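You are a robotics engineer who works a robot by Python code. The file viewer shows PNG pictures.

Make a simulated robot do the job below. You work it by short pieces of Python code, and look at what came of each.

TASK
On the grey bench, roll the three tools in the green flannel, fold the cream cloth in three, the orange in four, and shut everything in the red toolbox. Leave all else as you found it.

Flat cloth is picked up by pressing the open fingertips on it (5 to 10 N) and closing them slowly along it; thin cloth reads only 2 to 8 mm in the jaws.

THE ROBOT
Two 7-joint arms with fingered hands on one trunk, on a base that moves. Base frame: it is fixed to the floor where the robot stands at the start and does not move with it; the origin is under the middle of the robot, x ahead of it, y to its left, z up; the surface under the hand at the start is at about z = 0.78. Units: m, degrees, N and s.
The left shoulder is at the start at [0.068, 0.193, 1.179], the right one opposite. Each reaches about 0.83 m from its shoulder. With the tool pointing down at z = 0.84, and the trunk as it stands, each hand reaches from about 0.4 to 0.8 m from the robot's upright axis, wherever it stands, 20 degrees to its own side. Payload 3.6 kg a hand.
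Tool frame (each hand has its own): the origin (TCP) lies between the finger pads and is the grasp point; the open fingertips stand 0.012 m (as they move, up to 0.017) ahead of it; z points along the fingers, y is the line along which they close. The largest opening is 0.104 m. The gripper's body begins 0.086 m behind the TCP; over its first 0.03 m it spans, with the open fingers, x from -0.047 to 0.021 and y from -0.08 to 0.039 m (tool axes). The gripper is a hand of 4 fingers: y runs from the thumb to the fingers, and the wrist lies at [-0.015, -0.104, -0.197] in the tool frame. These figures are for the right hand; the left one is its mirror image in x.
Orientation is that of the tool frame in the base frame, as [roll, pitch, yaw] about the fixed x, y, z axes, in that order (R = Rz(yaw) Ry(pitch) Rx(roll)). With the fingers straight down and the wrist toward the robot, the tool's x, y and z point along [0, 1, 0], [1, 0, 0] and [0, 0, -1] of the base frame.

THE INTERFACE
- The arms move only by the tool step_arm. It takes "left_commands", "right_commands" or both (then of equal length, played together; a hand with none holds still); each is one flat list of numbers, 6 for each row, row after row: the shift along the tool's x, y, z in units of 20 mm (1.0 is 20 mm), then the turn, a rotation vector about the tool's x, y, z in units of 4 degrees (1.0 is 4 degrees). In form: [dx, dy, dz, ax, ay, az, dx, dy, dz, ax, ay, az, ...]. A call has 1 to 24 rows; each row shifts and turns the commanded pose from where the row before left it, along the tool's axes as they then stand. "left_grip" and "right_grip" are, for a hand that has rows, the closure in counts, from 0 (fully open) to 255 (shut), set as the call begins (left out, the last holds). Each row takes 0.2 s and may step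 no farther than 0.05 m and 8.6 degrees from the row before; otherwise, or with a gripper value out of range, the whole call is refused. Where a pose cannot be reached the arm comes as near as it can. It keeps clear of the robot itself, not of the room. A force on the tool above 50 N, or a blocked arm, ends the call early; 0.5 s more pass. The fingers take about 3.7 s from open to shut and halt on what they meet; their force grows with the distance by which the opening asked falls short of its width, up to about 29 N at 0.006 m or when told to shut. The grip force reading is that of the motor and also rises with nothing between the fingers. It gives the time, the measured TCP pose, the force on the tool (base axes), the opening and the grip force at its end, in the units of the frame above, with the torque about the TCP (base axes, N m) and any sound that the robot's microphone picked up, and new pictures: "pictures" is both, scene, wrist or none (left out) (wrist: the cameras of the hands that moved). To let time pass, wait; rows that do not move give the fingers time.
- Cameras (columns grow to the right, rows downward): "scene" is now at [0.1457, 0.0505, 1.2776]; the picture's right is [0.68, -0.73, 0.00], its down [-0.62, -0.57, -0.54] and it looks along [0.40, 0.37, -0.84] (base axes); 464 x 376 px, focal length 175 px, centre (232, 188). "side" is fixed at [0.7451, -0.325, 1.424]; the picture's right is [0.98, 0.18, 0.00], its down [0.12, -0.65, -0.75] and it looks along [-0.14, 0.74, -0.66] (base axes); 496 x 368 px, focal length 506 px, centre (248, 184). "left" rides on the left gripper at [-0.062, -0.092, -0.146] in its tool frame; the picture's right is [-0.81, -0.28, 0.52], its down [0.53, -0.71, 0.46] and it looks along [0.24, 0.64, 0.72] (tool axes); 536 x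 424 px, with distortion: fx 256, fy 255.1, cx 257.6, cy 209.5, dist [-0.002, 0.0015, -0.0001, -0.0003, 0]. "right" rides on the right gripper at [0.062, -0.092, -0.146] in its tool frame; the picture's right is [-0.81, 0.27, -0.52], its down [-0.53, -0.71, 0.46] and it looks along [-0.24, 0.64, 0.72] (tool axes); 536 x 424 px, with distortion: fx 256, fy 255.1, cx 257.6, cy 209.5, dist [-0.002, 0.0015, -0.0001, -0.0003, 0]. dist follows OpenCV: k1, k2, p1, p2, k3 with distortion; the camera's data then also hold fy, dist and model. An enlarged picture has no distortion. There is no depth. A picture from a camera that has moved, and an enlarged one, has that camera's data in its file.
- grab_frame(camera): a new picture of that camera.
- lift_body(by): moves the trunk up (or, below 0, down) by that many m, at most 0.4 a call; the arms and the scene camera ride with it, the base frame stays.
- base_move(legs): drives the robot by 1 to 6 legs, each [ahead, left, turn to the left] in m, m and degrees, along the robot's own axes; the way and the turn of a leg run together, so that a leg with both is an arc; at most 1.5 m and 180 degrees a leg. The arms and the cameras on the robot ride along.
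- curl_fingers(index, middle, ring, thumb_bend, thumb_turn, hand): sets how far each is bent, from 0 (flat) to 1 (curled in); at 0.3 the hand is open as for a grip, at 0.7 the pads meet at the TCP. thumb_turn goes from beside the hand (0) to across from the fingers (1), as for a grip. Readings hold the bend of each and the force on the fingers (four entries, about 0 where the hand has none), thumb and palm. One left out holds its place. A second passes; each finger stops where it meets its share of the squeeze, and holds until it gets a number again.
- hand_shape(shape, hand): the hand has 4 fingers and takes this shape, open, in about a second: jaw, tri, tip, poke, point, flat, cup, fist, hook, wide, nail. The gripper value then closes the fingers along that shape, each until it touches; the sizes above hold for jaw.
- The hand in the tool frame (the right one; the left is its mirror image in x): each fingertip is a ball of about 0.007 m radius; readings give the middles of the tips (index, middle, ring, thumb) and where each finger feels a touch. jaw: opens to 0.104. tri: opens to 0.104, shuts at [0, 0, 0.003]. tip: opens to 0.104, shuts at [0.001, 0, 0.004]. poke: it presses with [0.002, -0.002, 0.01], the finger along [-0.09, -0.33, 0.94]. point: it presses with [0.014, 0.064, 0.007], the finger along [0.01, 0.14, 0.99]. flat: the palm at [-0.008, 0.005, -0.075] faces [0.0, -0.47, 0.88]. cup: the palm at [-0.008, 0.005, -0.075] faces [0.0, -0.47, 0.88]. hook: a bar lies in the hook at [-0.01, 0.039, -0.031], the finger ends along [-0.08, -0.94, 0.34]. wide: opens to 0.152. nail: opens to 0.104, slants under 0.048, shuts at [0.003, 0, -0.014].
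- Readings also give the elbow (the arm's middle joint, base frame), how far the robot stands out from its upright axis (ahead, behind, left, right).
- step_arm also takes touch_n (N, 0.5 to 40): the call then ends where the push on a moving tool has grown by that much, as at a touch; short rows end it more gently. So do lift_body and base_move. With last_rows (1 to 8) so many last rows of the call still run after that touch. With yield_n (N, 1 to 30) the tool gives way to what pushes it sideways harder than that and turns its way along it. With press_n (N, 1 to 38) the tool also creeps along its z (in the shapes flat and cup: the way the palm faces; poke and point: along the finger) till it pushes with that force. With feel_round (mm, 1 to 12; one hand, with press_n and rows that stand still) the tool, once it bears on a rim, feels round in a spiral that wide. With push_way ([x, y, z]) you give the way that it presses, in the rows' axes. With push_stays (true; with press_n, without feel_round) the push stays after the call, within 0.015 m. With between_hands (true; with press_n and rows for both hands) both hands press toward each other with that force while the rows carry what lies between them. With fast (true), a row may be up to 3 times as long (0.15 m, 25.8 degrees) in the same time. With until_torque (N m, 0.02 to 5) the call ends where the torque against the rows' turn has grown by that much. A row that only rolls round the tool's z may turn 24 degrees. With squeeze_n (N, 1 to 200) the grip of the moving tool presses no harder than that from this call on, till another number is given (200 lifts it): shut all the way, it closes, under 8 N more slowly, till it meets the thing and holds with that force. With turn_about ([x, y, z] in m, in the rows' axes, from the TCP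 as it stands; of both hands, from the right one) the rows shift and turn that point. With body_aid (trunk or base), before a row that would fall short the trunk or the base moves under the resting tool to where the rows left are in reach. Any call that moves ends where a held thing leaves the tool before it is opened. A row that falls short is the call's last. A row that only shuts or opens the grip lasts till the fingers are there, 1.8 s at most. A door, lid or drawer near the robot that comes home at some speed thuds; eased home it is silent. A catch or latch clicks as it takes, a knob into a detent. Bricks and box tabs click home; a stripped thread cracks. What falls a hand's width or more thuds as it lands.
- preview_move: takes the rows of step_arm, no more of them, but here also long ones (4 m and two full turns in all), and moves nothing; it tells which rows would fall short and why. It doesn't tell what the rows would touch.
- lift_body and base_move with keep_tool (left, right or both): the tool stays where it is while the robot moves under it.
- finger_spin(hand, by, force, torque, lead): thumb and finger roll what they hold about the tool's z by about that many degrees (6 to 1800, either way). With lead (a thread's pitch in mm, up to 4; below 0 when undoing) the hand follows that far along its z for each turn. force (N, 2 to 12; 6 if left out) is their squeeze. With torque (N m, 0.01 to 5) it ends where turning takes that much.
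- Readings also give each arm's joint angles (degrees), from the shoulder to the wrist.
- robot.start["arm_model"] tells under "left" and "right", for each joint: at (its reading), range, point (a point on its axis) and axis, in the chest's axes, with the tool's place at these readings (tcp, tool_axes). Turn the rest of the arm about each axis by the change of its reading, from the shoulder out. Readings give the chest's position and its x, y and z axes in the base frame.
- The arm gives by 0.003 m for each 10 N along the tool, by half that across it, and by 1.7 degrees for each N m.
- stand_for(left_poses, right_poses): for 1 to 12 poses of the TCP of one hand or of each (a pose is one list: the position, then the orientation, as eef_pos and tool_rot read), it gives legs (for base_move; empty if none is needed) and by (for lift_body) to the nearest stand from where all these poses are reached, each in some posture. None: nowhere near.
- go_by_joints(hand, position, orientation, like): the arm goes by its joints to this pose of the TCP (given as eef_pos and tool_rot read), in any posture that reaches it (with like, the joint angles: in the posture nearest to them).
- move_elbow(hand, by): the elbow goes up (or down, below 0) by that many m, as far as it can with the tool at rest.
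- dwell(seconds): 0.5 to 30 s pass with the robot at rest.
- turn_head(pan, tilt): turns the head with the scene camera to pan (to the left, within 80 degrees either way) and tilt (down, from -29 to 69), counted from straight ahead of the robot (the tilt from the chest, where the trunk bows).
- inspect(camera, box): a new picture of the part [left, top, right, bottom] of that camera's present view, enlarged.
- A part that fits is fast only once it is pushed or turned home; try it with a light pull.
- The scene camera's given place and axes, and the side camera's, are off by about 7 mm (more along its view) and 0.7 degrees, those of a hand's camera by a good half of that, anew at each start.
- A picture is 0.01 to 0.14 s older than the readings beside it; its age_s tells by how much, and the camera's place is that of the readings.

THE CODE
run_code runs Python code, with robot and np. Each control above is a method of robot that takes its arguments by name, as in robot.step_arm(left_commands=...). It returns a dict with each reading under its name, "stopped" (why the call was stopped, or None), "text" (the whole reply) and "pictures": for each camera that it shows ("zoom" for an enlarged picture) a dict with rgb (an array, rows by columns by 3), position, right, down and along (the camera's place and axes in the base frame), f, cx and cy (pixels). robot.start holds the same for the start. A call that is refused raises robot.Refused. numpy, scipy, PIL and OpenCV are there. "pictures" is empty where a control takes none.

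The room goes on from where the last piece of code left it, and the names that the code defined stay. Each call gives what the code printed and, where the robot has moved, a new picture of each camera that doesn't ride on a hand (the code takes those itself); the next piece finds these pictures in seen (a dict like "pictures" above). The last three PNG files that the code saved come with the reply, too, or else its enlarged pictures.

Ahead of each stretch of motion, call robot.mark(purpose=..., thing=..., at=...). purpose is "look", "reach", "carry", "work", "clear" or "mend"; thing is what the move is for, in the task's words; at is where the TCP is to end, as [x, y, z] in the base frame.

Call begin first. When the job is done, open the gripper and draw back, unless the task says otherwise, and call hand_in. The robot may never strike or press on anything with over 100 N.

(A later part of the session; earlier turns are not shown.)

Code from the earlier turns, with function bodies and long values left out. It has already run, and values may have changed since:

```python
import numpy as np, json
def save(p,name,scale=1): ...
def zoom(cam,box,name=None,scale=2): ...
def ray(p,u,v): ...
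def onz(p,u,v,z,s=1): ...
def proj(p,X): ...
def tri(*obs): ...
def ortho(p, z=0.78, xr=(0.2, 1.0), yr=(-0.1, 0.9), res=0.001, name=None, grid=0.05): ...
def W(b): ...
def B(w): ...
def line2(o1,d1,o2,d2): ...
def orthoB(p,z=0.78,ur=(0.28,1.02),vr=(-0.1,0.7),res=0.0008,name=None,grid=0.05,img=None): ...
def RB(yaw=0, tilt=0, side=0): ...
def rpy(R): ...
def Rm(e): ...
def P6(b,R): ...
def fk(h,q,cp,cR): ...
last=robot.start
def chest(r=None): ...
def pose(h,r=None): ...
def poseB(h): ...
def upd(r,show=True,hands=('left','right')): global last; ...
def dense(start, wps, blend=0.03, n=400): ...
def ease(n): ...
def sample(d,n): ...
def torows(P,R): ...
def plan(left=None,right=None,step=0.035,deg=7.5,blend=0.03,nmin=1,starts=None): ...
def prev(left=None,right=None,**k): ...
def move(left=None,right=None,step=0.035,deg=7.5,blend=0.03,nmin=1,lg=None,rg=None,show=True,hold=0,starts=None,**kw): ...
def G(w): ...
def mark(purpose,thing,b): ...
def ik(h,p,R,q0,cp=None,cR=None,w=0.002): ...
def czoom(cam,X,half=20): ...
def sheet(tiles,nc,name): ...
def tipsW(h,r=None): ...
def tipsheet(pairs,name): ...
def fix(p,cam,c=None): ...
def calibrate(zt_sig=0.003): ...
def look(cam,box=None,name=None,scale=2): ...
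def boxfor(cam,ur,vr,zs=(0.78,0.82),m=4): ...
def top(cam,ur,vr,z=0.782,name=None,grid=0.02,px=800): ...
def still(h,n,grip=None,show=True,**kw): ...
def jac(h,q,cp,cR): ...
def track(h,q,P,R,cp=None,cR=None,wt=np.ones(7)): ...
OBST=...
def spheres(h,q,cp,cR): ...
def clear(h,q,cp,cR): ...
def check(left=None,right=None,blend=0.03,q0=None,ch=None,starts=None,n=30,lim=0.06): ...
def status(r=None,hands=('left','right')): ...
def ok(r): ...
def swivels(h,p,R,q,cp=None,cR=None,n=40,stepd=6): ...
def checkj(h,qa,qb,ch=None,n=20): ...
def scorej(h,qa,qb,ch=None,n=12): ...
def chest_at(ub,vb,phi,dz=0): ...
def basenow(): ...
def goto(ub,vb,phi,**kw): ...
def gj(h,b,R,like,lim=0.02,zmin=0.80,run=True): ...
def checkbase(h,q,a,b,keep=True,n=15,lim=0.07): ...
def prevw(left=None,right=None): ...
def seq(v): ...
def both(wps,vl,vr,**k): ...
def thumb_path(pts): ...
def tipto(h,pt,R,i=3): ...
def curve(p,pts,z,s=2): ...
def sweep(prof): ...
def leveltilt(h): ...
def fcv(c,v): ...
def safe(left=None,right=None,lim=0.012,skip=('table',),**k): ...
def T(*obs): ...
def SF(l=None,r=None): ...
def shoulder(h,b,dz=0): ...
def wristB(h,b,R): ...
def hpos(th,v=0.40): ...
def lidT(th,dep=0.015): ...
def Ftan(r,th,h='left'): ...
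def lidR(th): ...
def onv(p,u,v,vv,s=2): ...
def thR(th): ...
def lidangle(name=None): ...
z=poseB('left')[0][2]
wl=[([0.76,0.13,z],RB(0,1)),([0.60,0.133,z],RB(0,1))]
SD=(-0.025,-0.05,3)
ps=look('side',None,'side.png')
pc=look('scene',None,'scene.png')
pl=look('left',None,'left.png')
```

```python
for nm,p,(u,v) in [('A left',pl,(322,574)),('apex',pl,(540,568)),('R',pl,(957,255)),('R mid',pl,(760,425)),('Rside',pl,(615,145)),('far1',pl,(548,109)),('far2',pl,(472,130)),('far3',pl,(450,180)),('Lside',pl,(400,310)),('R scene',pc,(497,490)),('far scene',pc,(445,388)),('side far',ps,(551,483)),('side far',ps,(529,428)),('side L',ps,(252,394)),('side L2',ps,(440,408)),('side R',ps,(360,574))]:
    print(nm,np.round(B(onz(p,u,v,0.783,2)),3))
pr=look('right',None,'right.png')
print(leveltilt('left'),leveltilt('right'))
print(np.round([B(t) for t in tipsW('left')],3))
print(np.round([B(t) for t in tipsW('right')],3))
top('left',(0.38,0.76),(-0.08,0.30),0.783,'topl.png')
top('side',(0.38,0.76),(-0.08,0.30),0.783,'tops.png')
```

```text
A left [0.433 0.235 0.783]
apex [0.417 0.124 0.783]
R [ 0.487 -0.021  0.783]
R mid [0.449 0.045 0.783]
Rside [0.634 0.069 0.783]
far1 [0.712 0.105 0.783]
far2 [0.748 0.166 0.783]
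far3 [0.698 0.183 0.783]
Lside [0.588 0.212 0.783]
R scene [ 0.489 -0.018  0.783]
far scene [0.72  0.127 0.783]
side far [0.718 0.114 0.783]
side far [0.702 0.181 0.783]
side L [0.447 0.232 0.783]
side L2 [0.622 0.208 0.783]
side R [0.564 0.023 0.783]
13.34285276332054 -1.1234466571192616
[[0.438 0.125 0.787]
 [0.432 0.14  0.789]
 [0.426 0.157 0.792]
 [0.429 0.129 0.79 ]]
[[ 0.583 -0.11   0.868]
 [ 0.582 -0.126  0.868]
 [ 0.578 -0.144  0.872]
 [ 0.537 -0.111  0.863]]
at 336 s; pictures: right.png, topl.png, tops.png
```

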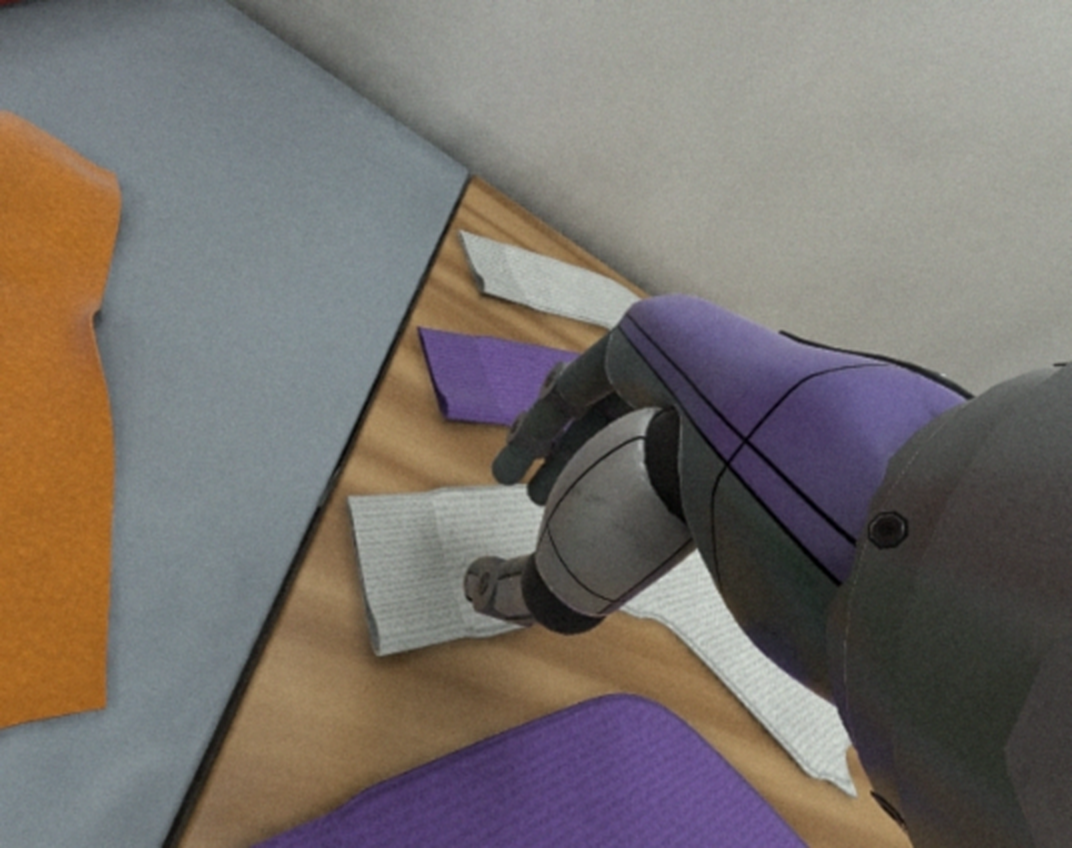

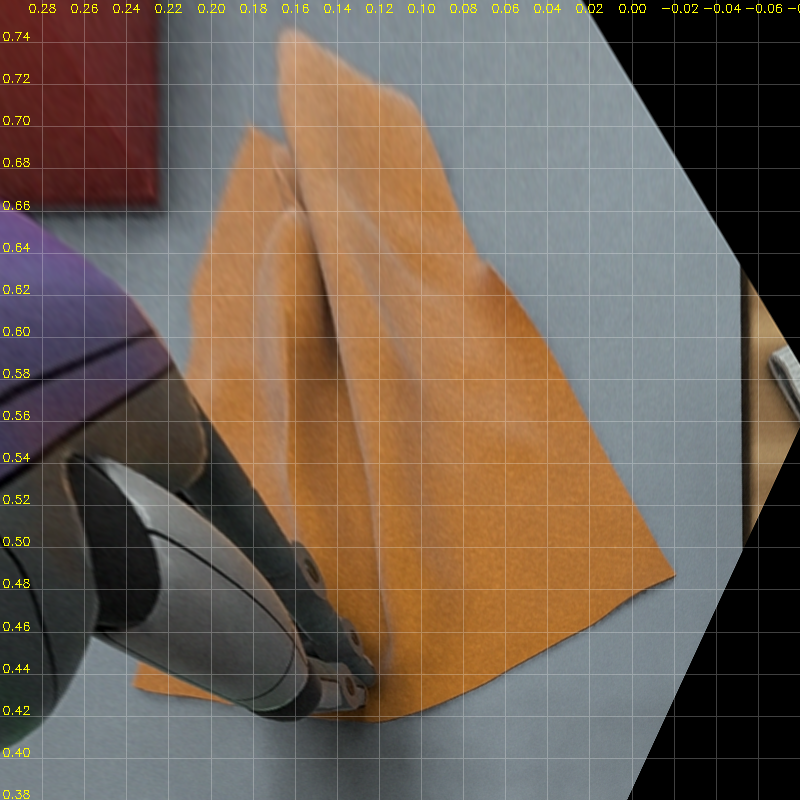

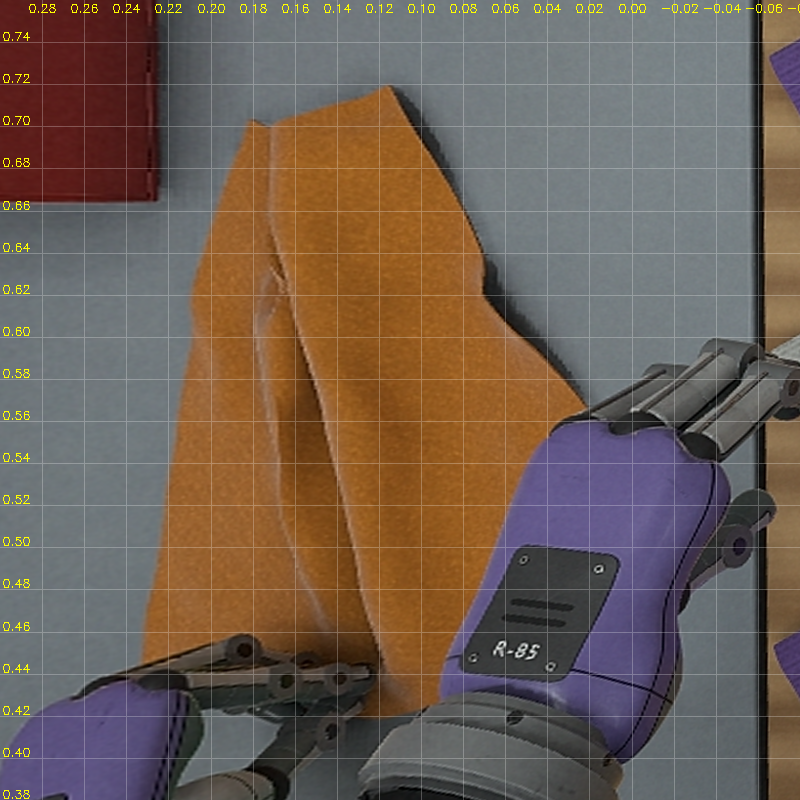

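```python
z1=look('side',[110,180,290,300],'z1.png')
z2=look('left',[180,40,380,220],'z2.png')
z3=look('scene',[170,180,270,270],'z3.png')
```

```text
at 336 s; pictures: z1.png, z2.png, z3.png
```

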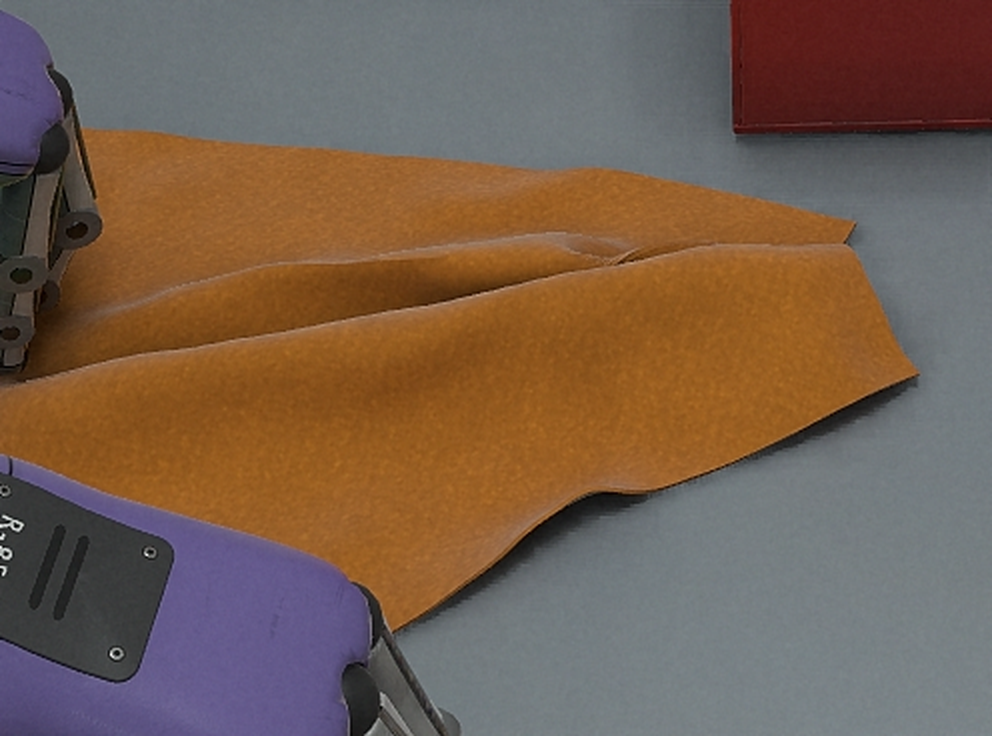

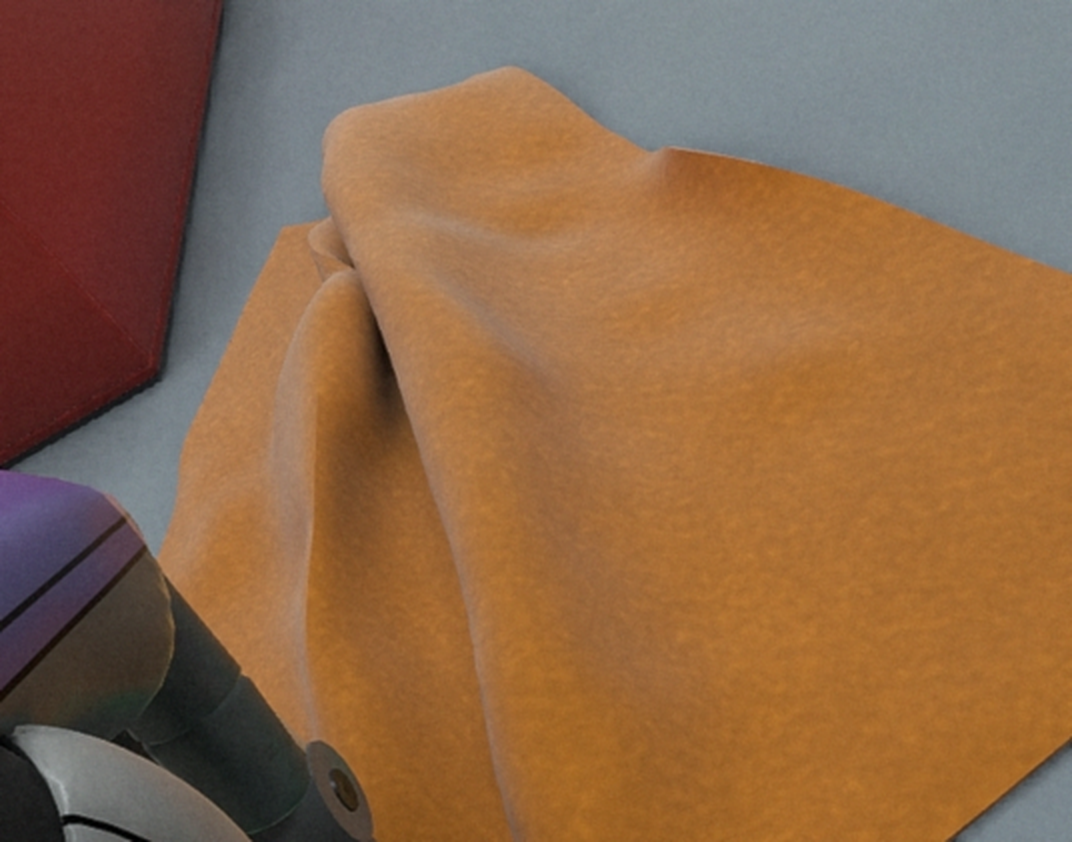

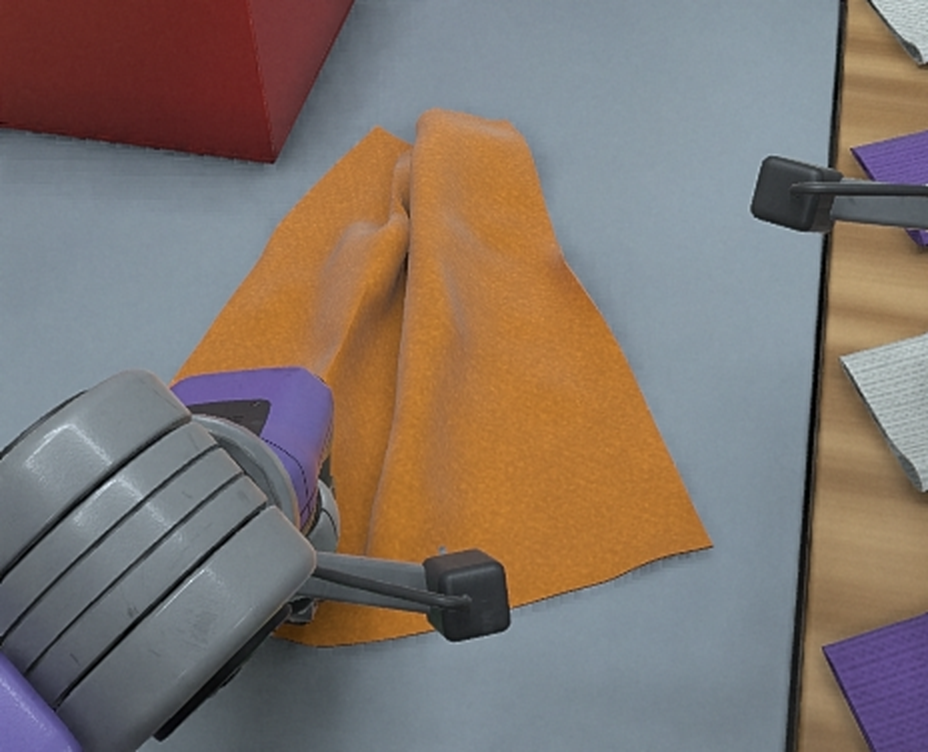

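```python
print('FL',T((z1,856,220),(z2,283,227),(z3,376,126)))
print('Lb',T((z1,600,168),(z2,185,440),(z3,275,228)))
print('kink',T((z1,600,492),(z2,672,148),(z3,563,255)))
print('R',T((pl,957,255),(z3,713,547),(pr,106,708)))
print('FR on table', B(onz(z1,919,375,0.783,2)))
print('FRtop',T((z1,885,320),(z2,512,68),(z3,512,121)))
print('ridge1',T((z1,560,235),(z2,300,320),(z3,350,225)))
for (u,v) in [(100,128),(160,132),(300,148),(430,158),(510,170)]:
    print('Ledge',np.round(B(onz(z1,u,v,0.783,2)),3))
for (u,v) in [(395,630),(450,595),(500,555),(550,515),(650,490),(750,452),(850,405)]:
    print('Redge',np.round(B(onz(z1,u,v,0.783,2)),3),np.round(B(onz(z1,u,v,0.79,2)),3))
for (u,v) in [(106,708),(110,600),(115,450),(105,380),(95,320),(120,200)]:
    print('Redge r',np.round(B(onz(pr,u,v,0.783,2)),3),np.round(B(onz(pr,u,v,0.79,2)),3))
```

```text
FL (array([0.7035, 0.1826, 0.7821]), [0.0007, 0.0003, 0.0005])
Lb (array([0.62  , 0.2077, 0.7845]), [0.0, 0.0007, 0.0007])
kink (array([0.624 , 0.0656, 0.7892]), [0.0003, 0.0007, 0.0008])
R (array([ 0.4896, -0.0225,  0.7795]), [0.0004, 0.0004, 0.0003])
FR on table [0.7199 0.1147 0.783 ]
FRtop (array([0.7072, 0.1102, 0.7944]), [0.0125, 0.0117, 0.0015])
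ridge1 (array([0.6106, 0.1596, 0.8034]), [0.0018, 0.0046, 0.0056])
Ledge [0.451 0.233 0.783]
Ledge [0.471 0.231 0.783]
Ledge [0.519 0.222 0.783]
Ledge [0.563 0.216 0.783]
Ledge [0.59  0.209 0.783]
Redge [0.567 0.022 0.783] [0.568 0.017 0.79 ]
Redge [0.582 0.034 0.783] [0.583 0.028 0.79 ]
Redge [0.595 0.048 0.783] [0.596 0.042 0.79 ]
Redge [0.609 0.062 0.783] [0.61  0.057 0.79 ]
Redge [0.638 0.071 0.783] [0.638 0.065 0.79 ]
Redge [0.668 0.085 0.783] [0.668 0.079 0.79 ]
Redge [0.698 0.103 0.783] [0.698 0.097 0.79 ]
Redge r [ 0.489 -0.023  0.783] [ 0.488 -0.023  0.79 ]
Redge r [ 0.519 -0.005  0.783] [ 0.517 -0.006  0.79 ]
Redge r [0.571 0.025 0.783] [0.568 0.023 0.79 ]
Redge r [0.599 0.046 0.783] [0.595 0.043 0.79 ]
Redge r [0.625 0.066 0.783] [0.62  0.063 0.79 ]
Redge r [0.702 0.102 0.783] [0.695 0.098 0.79 ]
at 336 s; pictures: none, as the robot has not moved
```

```python
PL=np.array([0.5664,0.189]); PR=np.array([0.589,0.073])
RL=RB(-8,-1,-5); RR=RB(32,-1,5)
print(np.round(RL,2)); 
Lp=[((0.44,0.132,0.835),RB(15,0,0)),((*PL,0.835),RL),((*PL,0.7948),RL)]
Rp=[((0.575,-0.03,0.86),RB(12,2,2)),((*PR,0.835),RR),((*PR,0.7948),RR)]
print(prev(Lp,Rp))
print(check(left=Lp,right=Rp))
import dis
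print(check.__doc__, prev.__doc__, move.__doc__)
print(list(OBST.keys()))
```

```text
[[-0.06  1.   -0.01]
 [ 0.99  0.06 -0.09]
 [-0.09 -0.02 -1.  ]]
10 rows: every row is in reach
left fingertips at the last pose, as now bent (base frame): [[0.52, 0.292, 0.791], [0.517, 0.309, 0.79], [0.515, 0.326, 0.792], [0.512, 0.299, 0.792]]
right fingertips at the last pose, as now bent (base frame): [[0.574, 0.209, 0.791], [0.586, 0.197, 0.789], [0.598, 0.184, 0.792], [0.546, 0.173, 0.792]]
{'stopped': None, 'text': 'every row is in reach\nleft fingertips at the last pose, as now bent (base frame): [[0.52, 0.292, 0.791], [0.517, 0.309, 0.79], [0.515, 0.326, 0.792], [0.512, 0.299, 0.792]]\nright fingertips at the last pose, as now bent (base frame): [[0.574, 0.209, 0.791], [0.586, 0.197, 0.789], [0.598, 0.184, 0.792], [0.546, 0.173, 0.792]]', 'every row is in reach': '', 'left fingertips at the last pose, as now bent (base frame)': [[0.52, 0.292, 0.791], [0.517, 0.309, 0.79], [0.515, 0.326, 0.792], [0.512, 0.299, 0.792]], 'right fingertips at the last pose, as now bent (base frame)': [[0.574, 0.209, 0.791], [0.586, 0.197, 0.789], [0.598, 0.184, 0.792], [0.546, 0.173, 0.792]], 'pictures': {}}
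left end q [ 58.  29. -25.  85.  37. -66.  10.] elbow [0.191 0.298 0.952] margins [104.  49. 115.  21. 127.  20. 121.] {'bF': (0.053, 'knuck', 26), 'bR': (0.053, 'knuck', 26)}
right end q [ 103.    6. -103.   60. -116.   37. -139.] elbow [ 0.357 -0.225  1.092] margins [60. 29. 44. 40. 19. 42. 33.] {}
{'left': array([ 58.3443,  28.825 , -25.3172,  84.6571,  36.5243, -66.2673,  10.0556]), 'right': array([ 102.7746,    6.4678, -103.1369,   59.6505, -115.5399,   37.3119, -138.6433])}
None None None
['door', 'frame', 'lever', 'wallL', 'wallB', 'table', 'bF', 'bR', 'bL', 'bB', 'lid0', 'lid1', 'lid2', 'lid3']
at 336 s; pictures: scene, side
```

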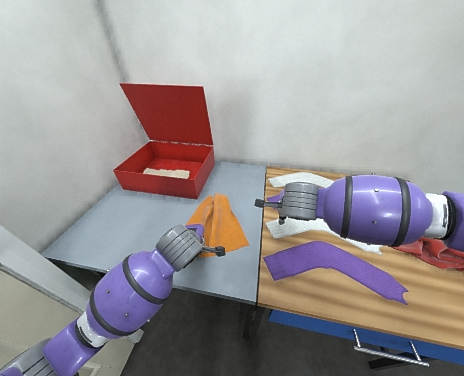

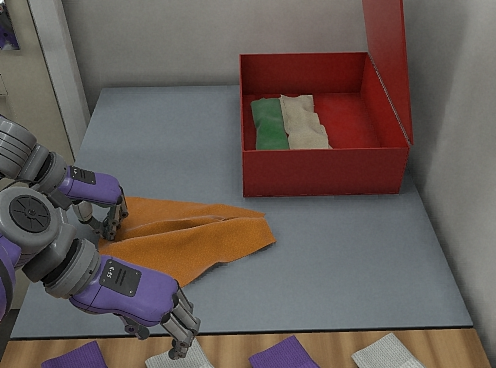

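```python
RL=RB(-8,-1,-3); RR=RB(32,-1,3)
Lp=[((0.44,0.132,0.835),RB(15,0,0)),((PL[0]-0.01,PL[1]-0.002,0.838),RL),((*PL,0.812),RL)]
Rp=[((0.575,-0.03,0.86),RB(12,2,2)),((PR[0],PR[1]-0.006,0.838),RR),((*PR,0.812),RR)]
mark('reach','orange cloth',(*PL,0.7948))
r=safe(left=Lp,right=Rp,lg=G(0.035),rg=G(0.035),step=0.025,hold=1)
print(leveltilt('left'),leveltilt('right'))
print(np.round([B(t) for t in tipsW('left')],4))
print(np.round([B(t) for t in tipsW('right')],4))
pl=look('left',None,'left.png'); pr=look('right',None,'right.png'); ps=look('side',[80,150,310,320],'side.png')
```

```text
13 rows
t 338.9 stopped: None 
  left B [0.5661 0.1886 0.8123] y [ 0.99 -0.14 -0.01] z [-0.02 -0.05 -1.  ] F [-0.4  0.1  0.4] w 0.0347 gf 0.2 ff [0.1, 0.0, 0.0, 0.0, 0.1, 0.0]
      q [59.1, 29.0, -25.3, 87.7, 34.5, -69.6, 11.2] elbow [0.194 0.298 0.954]
  right B [0.5887 0.0732 0.8122] y [ 0.85  0.53 -0.02] z [-0.04  0.03 -1.  ] F [-0.4 -0.1 -0.3] w 0.0351 gf 0.0 ff [0.1, 0.0, 0.1, 0.0, 0.0, 0.0]
      q [104.8, 6.8, -102.8, 62.7, -117.8, 40.8, -136.1] elbow [ 0.36  -0.226  1.103]
0.6688223289464865 0.8201849828048595
[[0.59   0.1791 0.8083]
 [0.592  0.1954 0.8079]
 [0.5952 0.2122 0.8098]
 [0.5401 0.1928 0.8097]]
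[[0.6062 0.0908 0.8086]
 [0.6147 0.0768 0.8072]
 [0.625  0.0634 0.8092]
 [0.5675 0.0603 0.8104]]
at 339 s; pictures: scene, side, left.png, right.png, side.png
```

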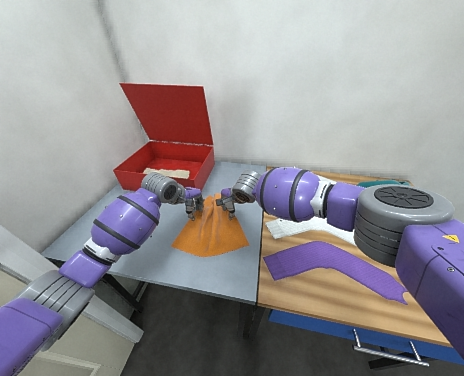

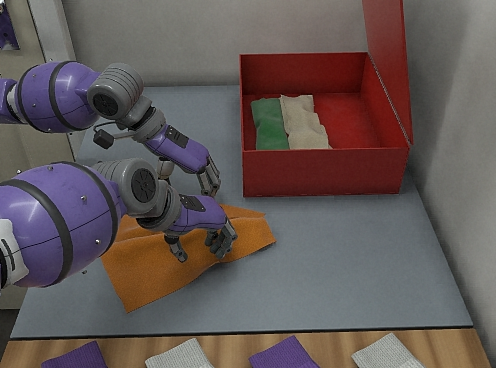

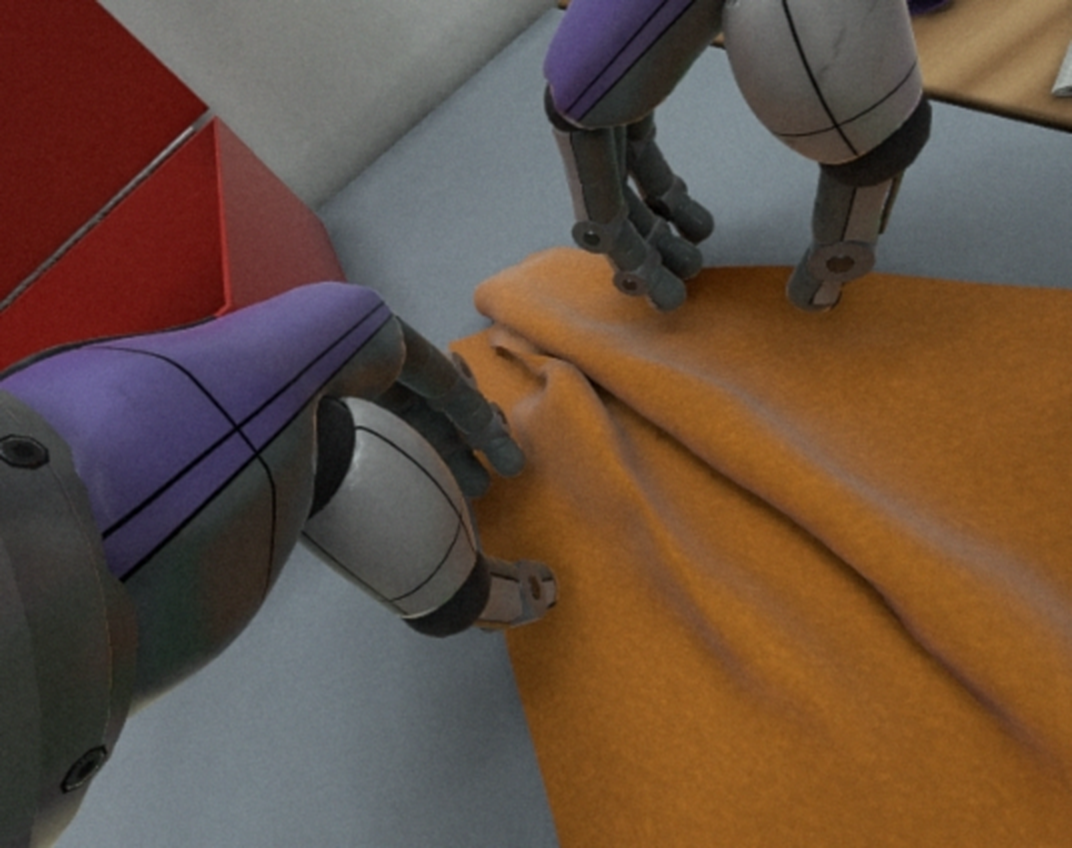

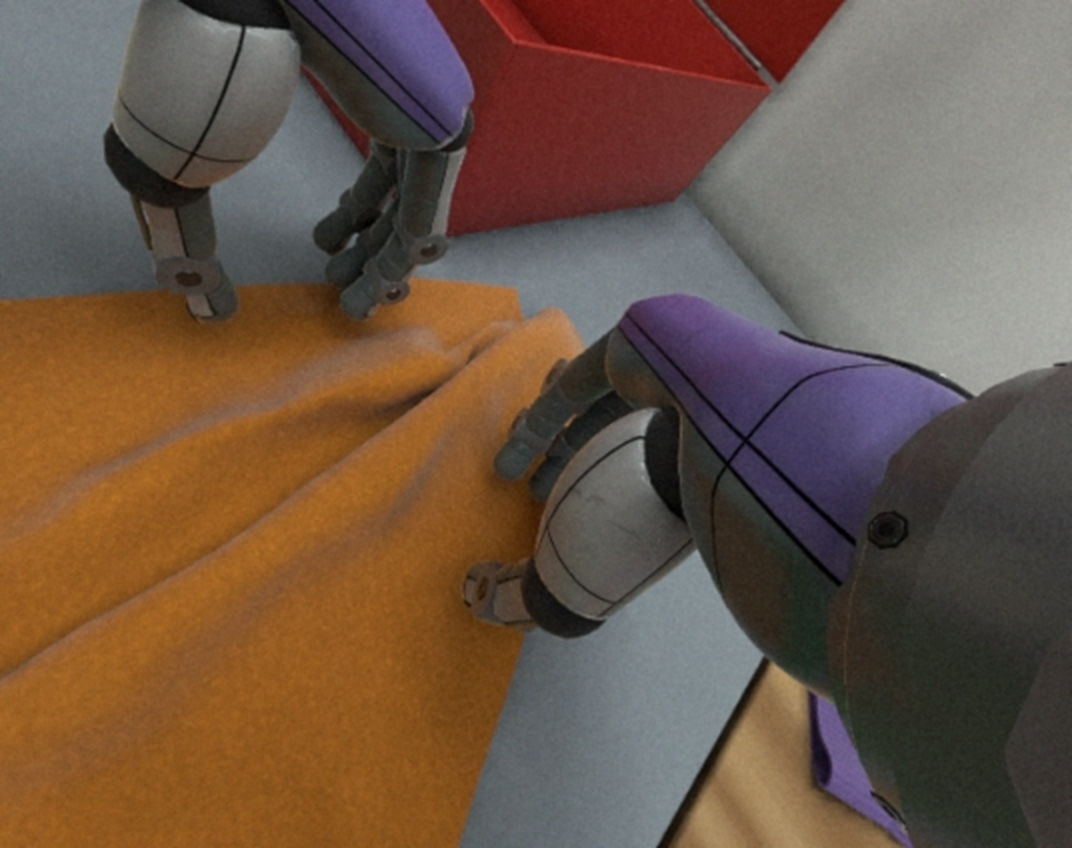

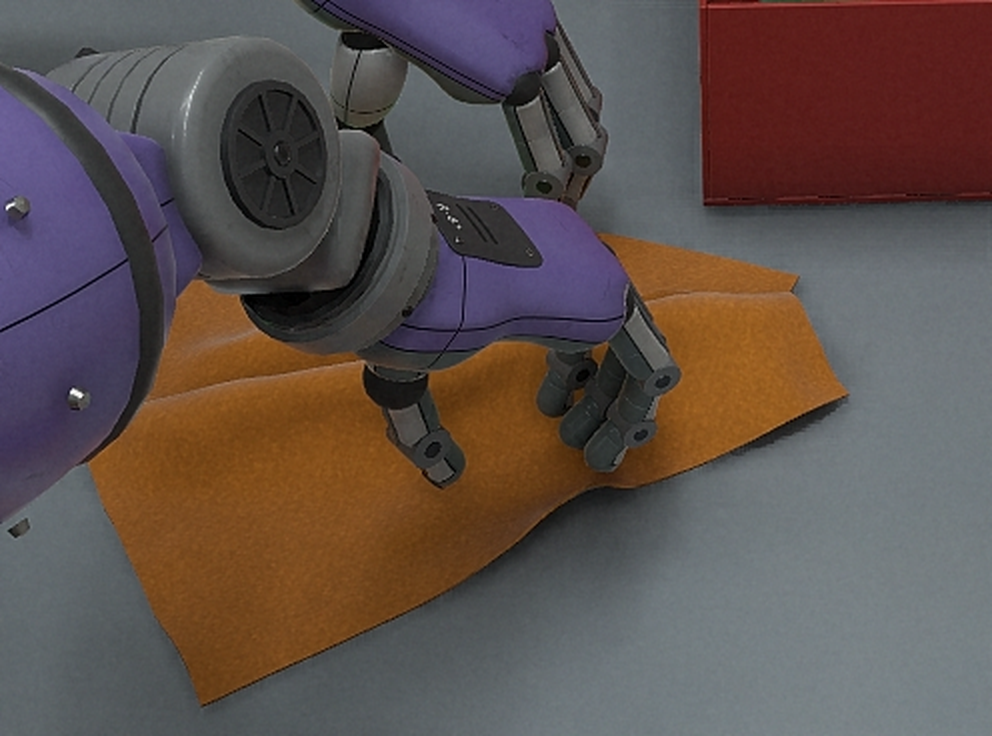

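```python
RL=RB(-8,0.7,-3); RR=RB(32,0.8,3)
PL2=PL+np.array([0,-0.001]); PR2=PR+np.array([-0.0015,0.0025])
r=move(left=[((*PL2,0.7948),RL)],right=[((*PR2,0.7948),RR)],step=0.008)
r=still('both',4,press_n=8)
r=still('both',8,grip=255,press_n=9,squeeze_n=15)
pl=look('left',None,'left.png'); pr=look('right',None,'right.png'); ps=look('side',[80,150,310,320],'side.png')
```

```text
4 rows
t 340.0 stopped: None 
  left B [0.5665 0.1883 0.7944] y [ 0.99 -0.14  0.01] z [-0.   -0.05 -1.  ] F [-0.8 -0.1  0.6] w 0.0347 gf 0.1 ff [0.0, 0.1, 0.1, 0.0, 0.0, 0.1]
      q [57.3, 28.6, -25.3, 86.2, 33.7, -65.7, 10.5] elbow [0.188 0.296 0.948]
  right B [0.5874 0.0758 0.7949] y [0.84 0.54 0.01] z [-0.02  0.05 -1.  ] F [-0.5 -0.2 -0.3] w 0.0351 gf 0.1 ff [0.0, 0.0, 0.0, 0.0, 0.0, 0.0]
      q [102.7, 6.7, -103.6, 62.2, -122.0, 37.7, -133.8] elbow [ 0.357 -0.227  1.092]
t 341.3 stopped: None 
  left B [0.5663 0.1881 0.7929] y [ 0.99 -0.14  0.01] z [ 0.   -0.05 -1.  ] F [-0.6  0.5  8.4] w 0.0351 gf 0.0 ff [0.0, 0.1, 0.1, 0.1, 0.1, 0.1]
      q [57.2, 28.4, -25.4, 85.9, 33.4, -65.2, 10.4] elbow [0.188 0.296 0.948]
  right B [0.5875 0.0762 0.7921] y [0.84 0.54 0.01] z [-0.02  0.05 -1.  ] F [-0.1 -1.4  9.6] w 0.0343 gf 0.0 ff [0.0, 0.0, 0.1, 0.1, 0.1, 0.0]
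      q [102.3, 6.2, -103.6, 61.0, -121.5, 37.3, -134.5] elbow [ 0.357 -0.224  1.089]
t 344.9 stopped: None 
  left B [0.5666 0.1875 0.7933] y [ 0.99 -0.14  0.01] z [ 0.   -0.05 -1.  ] F [-1.5 -1.   9.5] w 0.0 gf 14.8 ff [0.0, 0.0, 0.0, 0.1, 0.8, 0.0]
      q [57.2, 28.4, -25.3, 85.9, 33.5, -65.1, 10.4] elbow [0.188 0.296 0.948]
  right B [0.5876 0.0761 0.7926] y [0.84 0.54 0.02] z [-0.01  0.05 -1.  ] F [-0.4 -0.6  8.2] w 0.0 gf 15.1 ff [0.0, 0.1, 0.1, 0.0, 0.0, 0.1]
      q [102.3, 6.4, -103.6, 61.4, -122.4, 37.2, -133.8] elbow [ 0.356 -0.225  1.089]
at 345 s; pictures: scene, side, left.png, right.png, side.png
```

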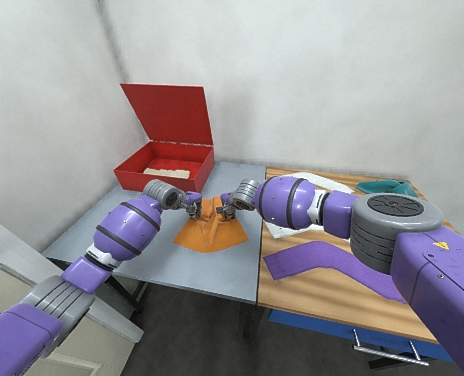

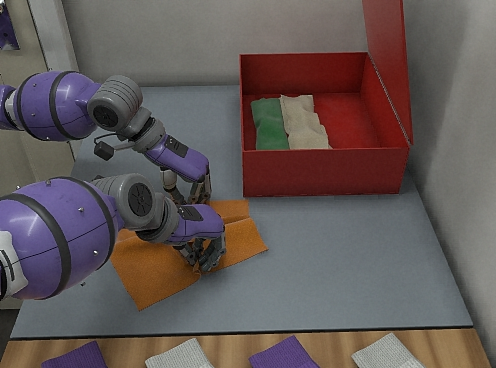

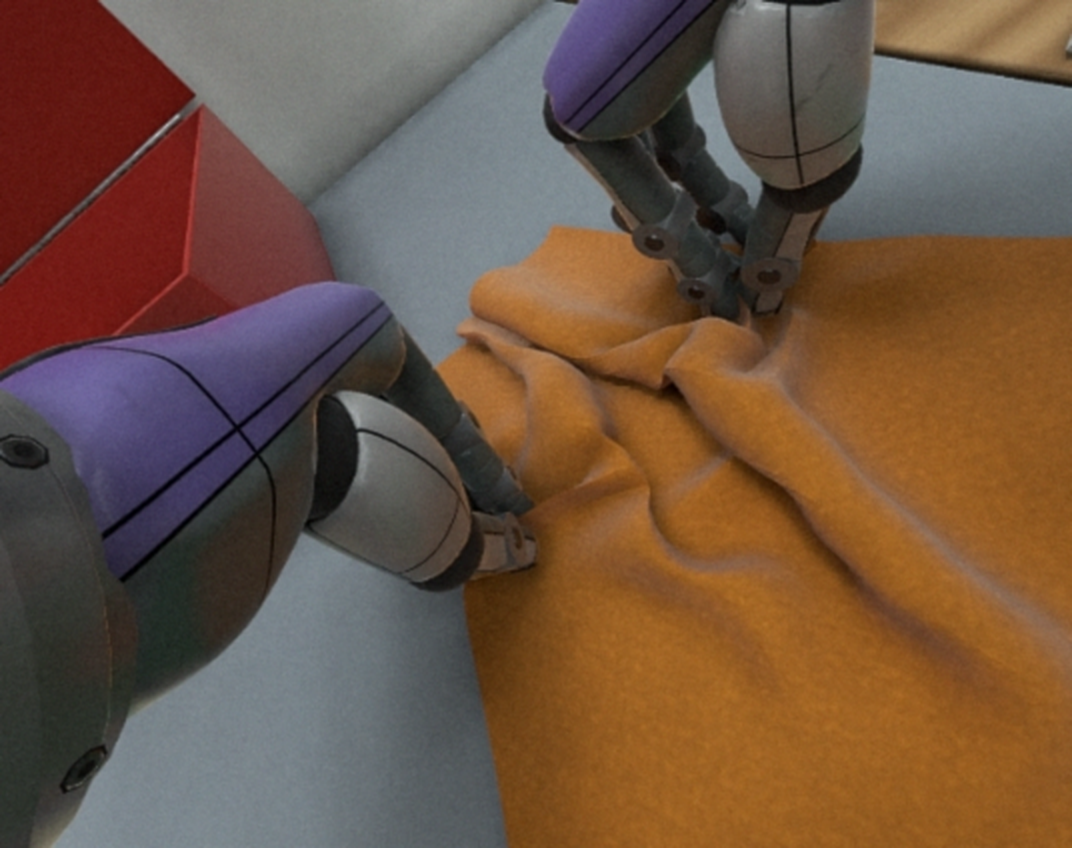

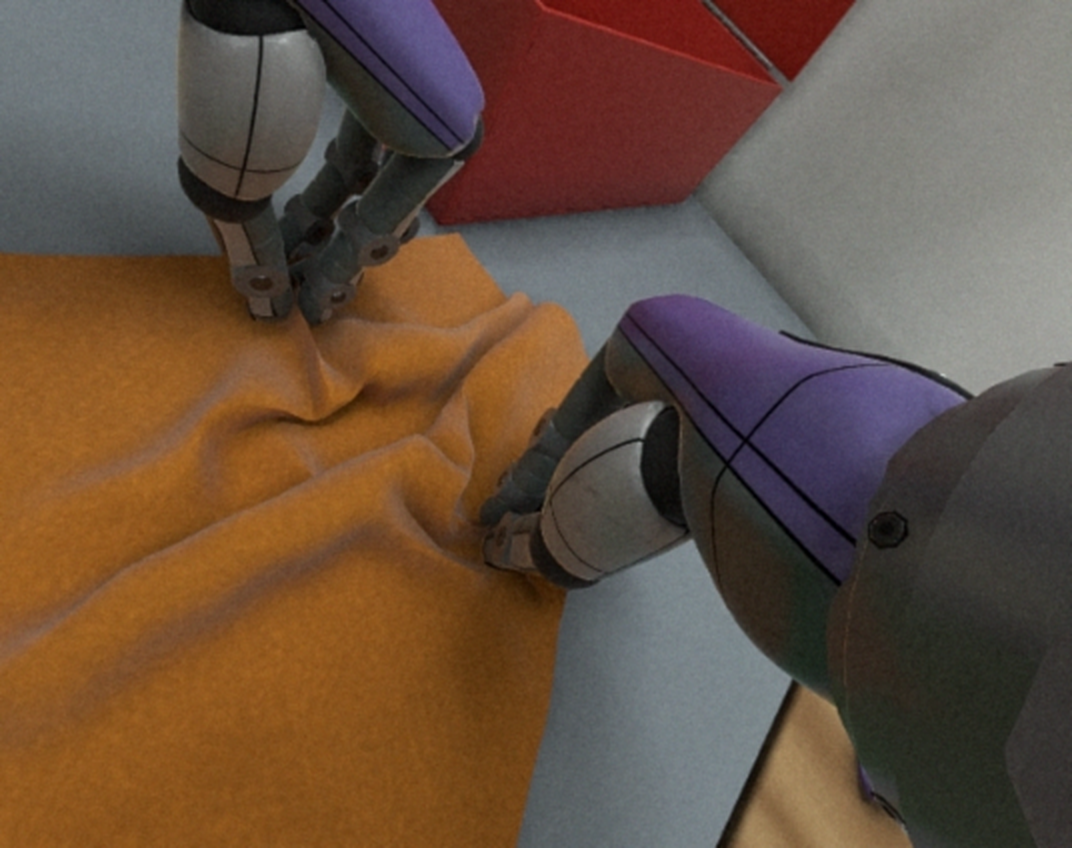

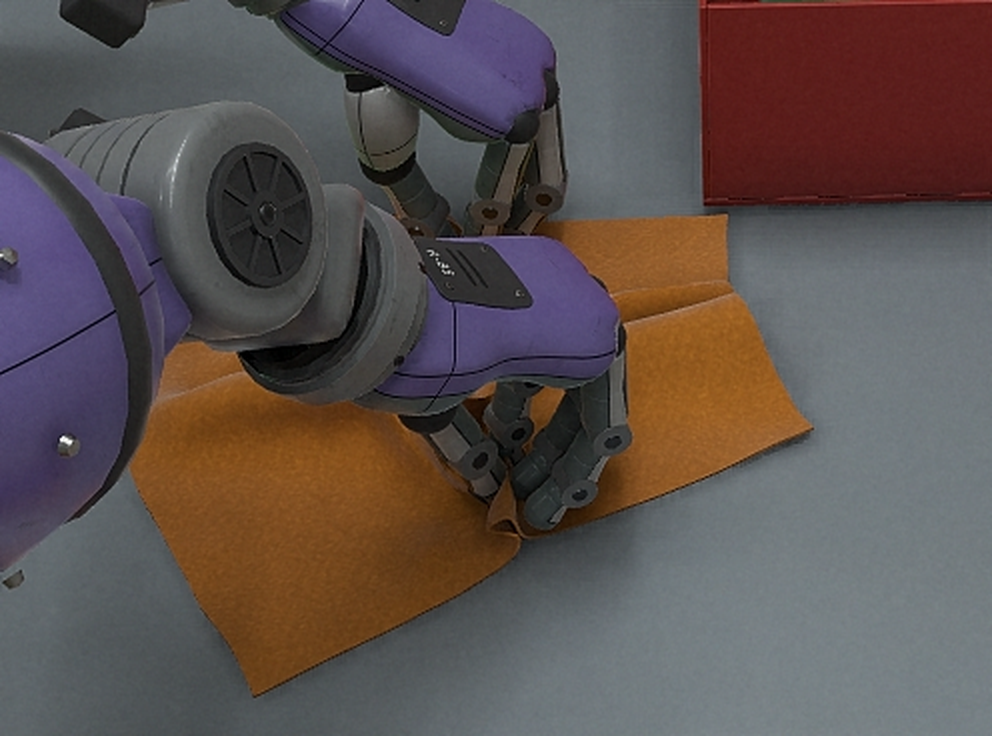

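```python
n_=B(onz(ps,254,695,0.782,2)); f_=B(onz(ps,813,429,0.782,2)); m_=B(onz(ps,522,538,0.782,2))
print(n_,f_,m_,np.linalg.norm(n_-m_),np.linalg.norm(f_-m_))
print('FL',B(onz(ps,727,214,0.782,2)))
Lp=[((0.568,0.192,0.815),RB(-7,1,-3)),((0.572,0.203,0.86),RB(-3,3,-2)),((0.578,0.207,0.955),RB(0,5,0))]
Rp=[((0.587,0.062,0.815),RB(27,1,3)),((0.584,0.012,0.86),RB(10,3,2)),((0.578,0.000,0.955),RB(0,5,0))]
mark('work','orange cloth',(0.578,0.207,0.955))
r=safe(left=Lp,right=Rp,step=0.016,deg=5)
pl=look('left',None,'left.png'); pr=look('right',None,'right.png'); ps=look('side',[40,60,330,275],'side.png')
```

```text
[ 0.5066 -0.0184  0.782 ] [0.7052 0.0983 0.782 ] [0.5956 0.0478 0.782 ] 0.11087106255626011 0.12073222535457578
FL [0.6745 0.2208 0.782 ]
16 rows
t 348.6 stopped: None 
  left B [0.5777 0.2071 0.9494] y [1.   0.   0.09] z [ 0.09 -0.01 -1.  ] F [-0.5  0.   0.2] w 0.0 gf 14.9 ff [0.1, 0.0, 0.1, 0.0, 0.1, 0.0]
      q [68.3, 30.8, -21.6, 99.8, 30.2, -85.9, 21.1] elbow [0.223 0.311 0.989]
  right B [ 0.5787 -0.001   0.9495] y [ 1.   -0.01  0.08] z [ 0.08  0.   -1.  ] F [-0.4 -0.1 -0.4] w 0.0 gf 14.8 ff [0.0, 0.0, 0.1, 0.0, 0.0, 0.0]
      q [116.9, 18.2, -96.6, 91.5, -132.3, 76.4, -95.1] elbow [ 0.365 -0.288  1.172]
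at 350 s; pictures: scene, side, left.png, right.png, side.png
```

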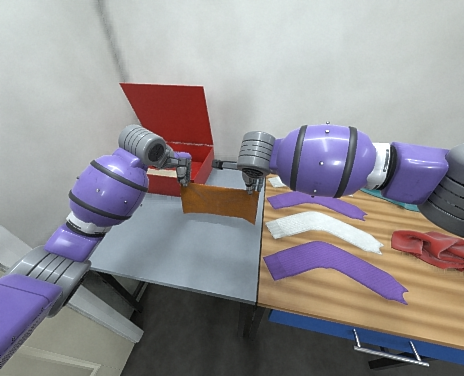

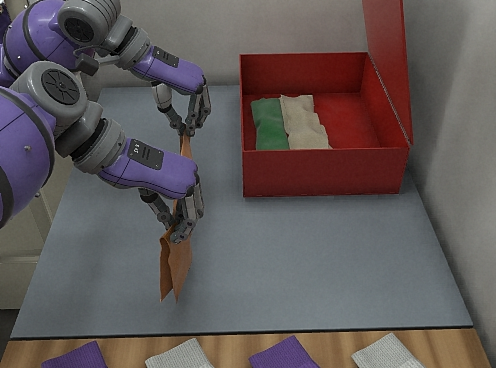

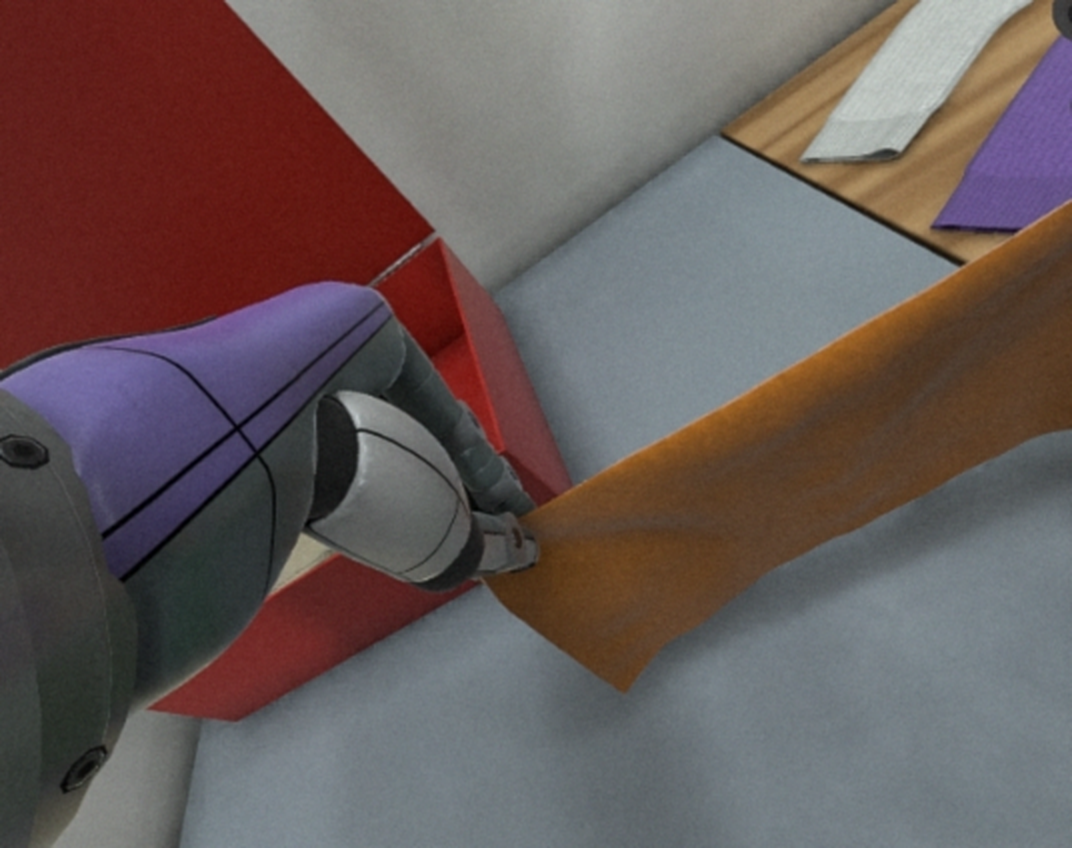

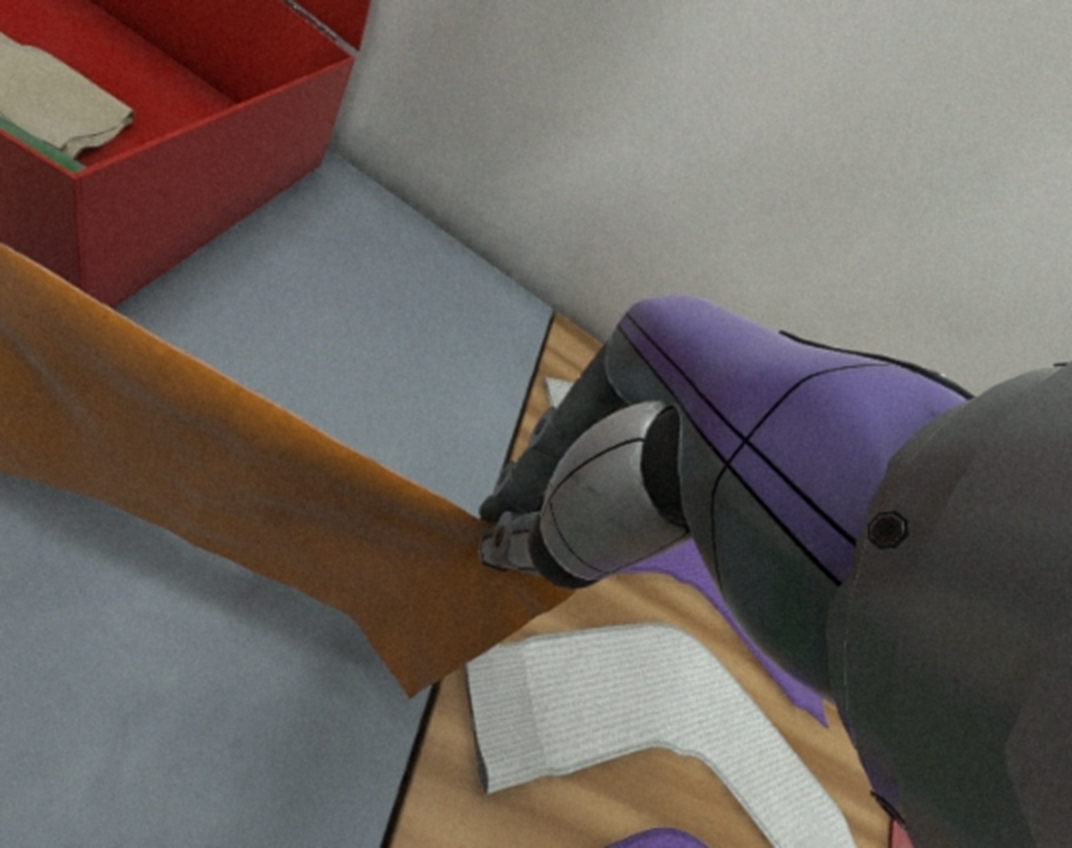

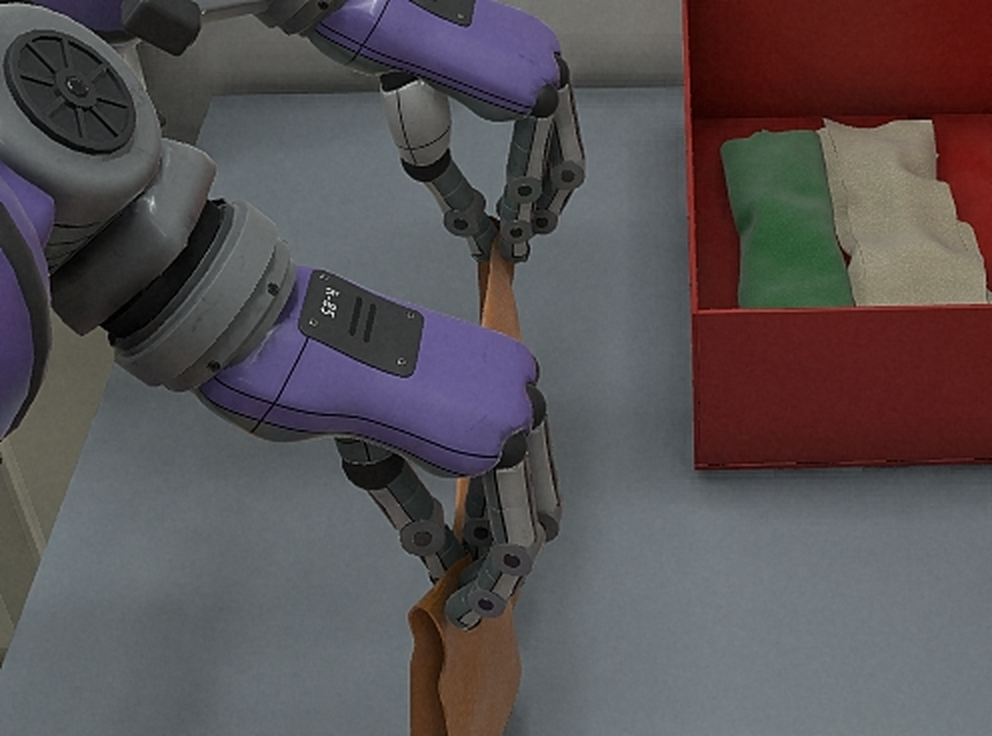

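```python
z1=look('side',[120,190,250,310],'z1.png')
z3=look('scene',[170,160,280,240],'z3.png')
print(np.round([B(t) for t in tipsW('left')],4))
print(np.round([B(t) for t in tipsW('right')],4))
```

```text
[[0.5798 0.205  0.946 ]
 [0.5793 0.2163 0.9461]
 [0.5767 0.2356 0.9476]
 [0.5681 0.2096 0.9437]]
[[ 0.5809  0.0026  0.9458]
 [ 0.5809 -0.0116  0.9444]
 [ 0.5785 -0.0294  0.9488]
 [ 0.5703 -0.0037  0.9448]]
at 350 s; pictures: z1.png, z3.png
```

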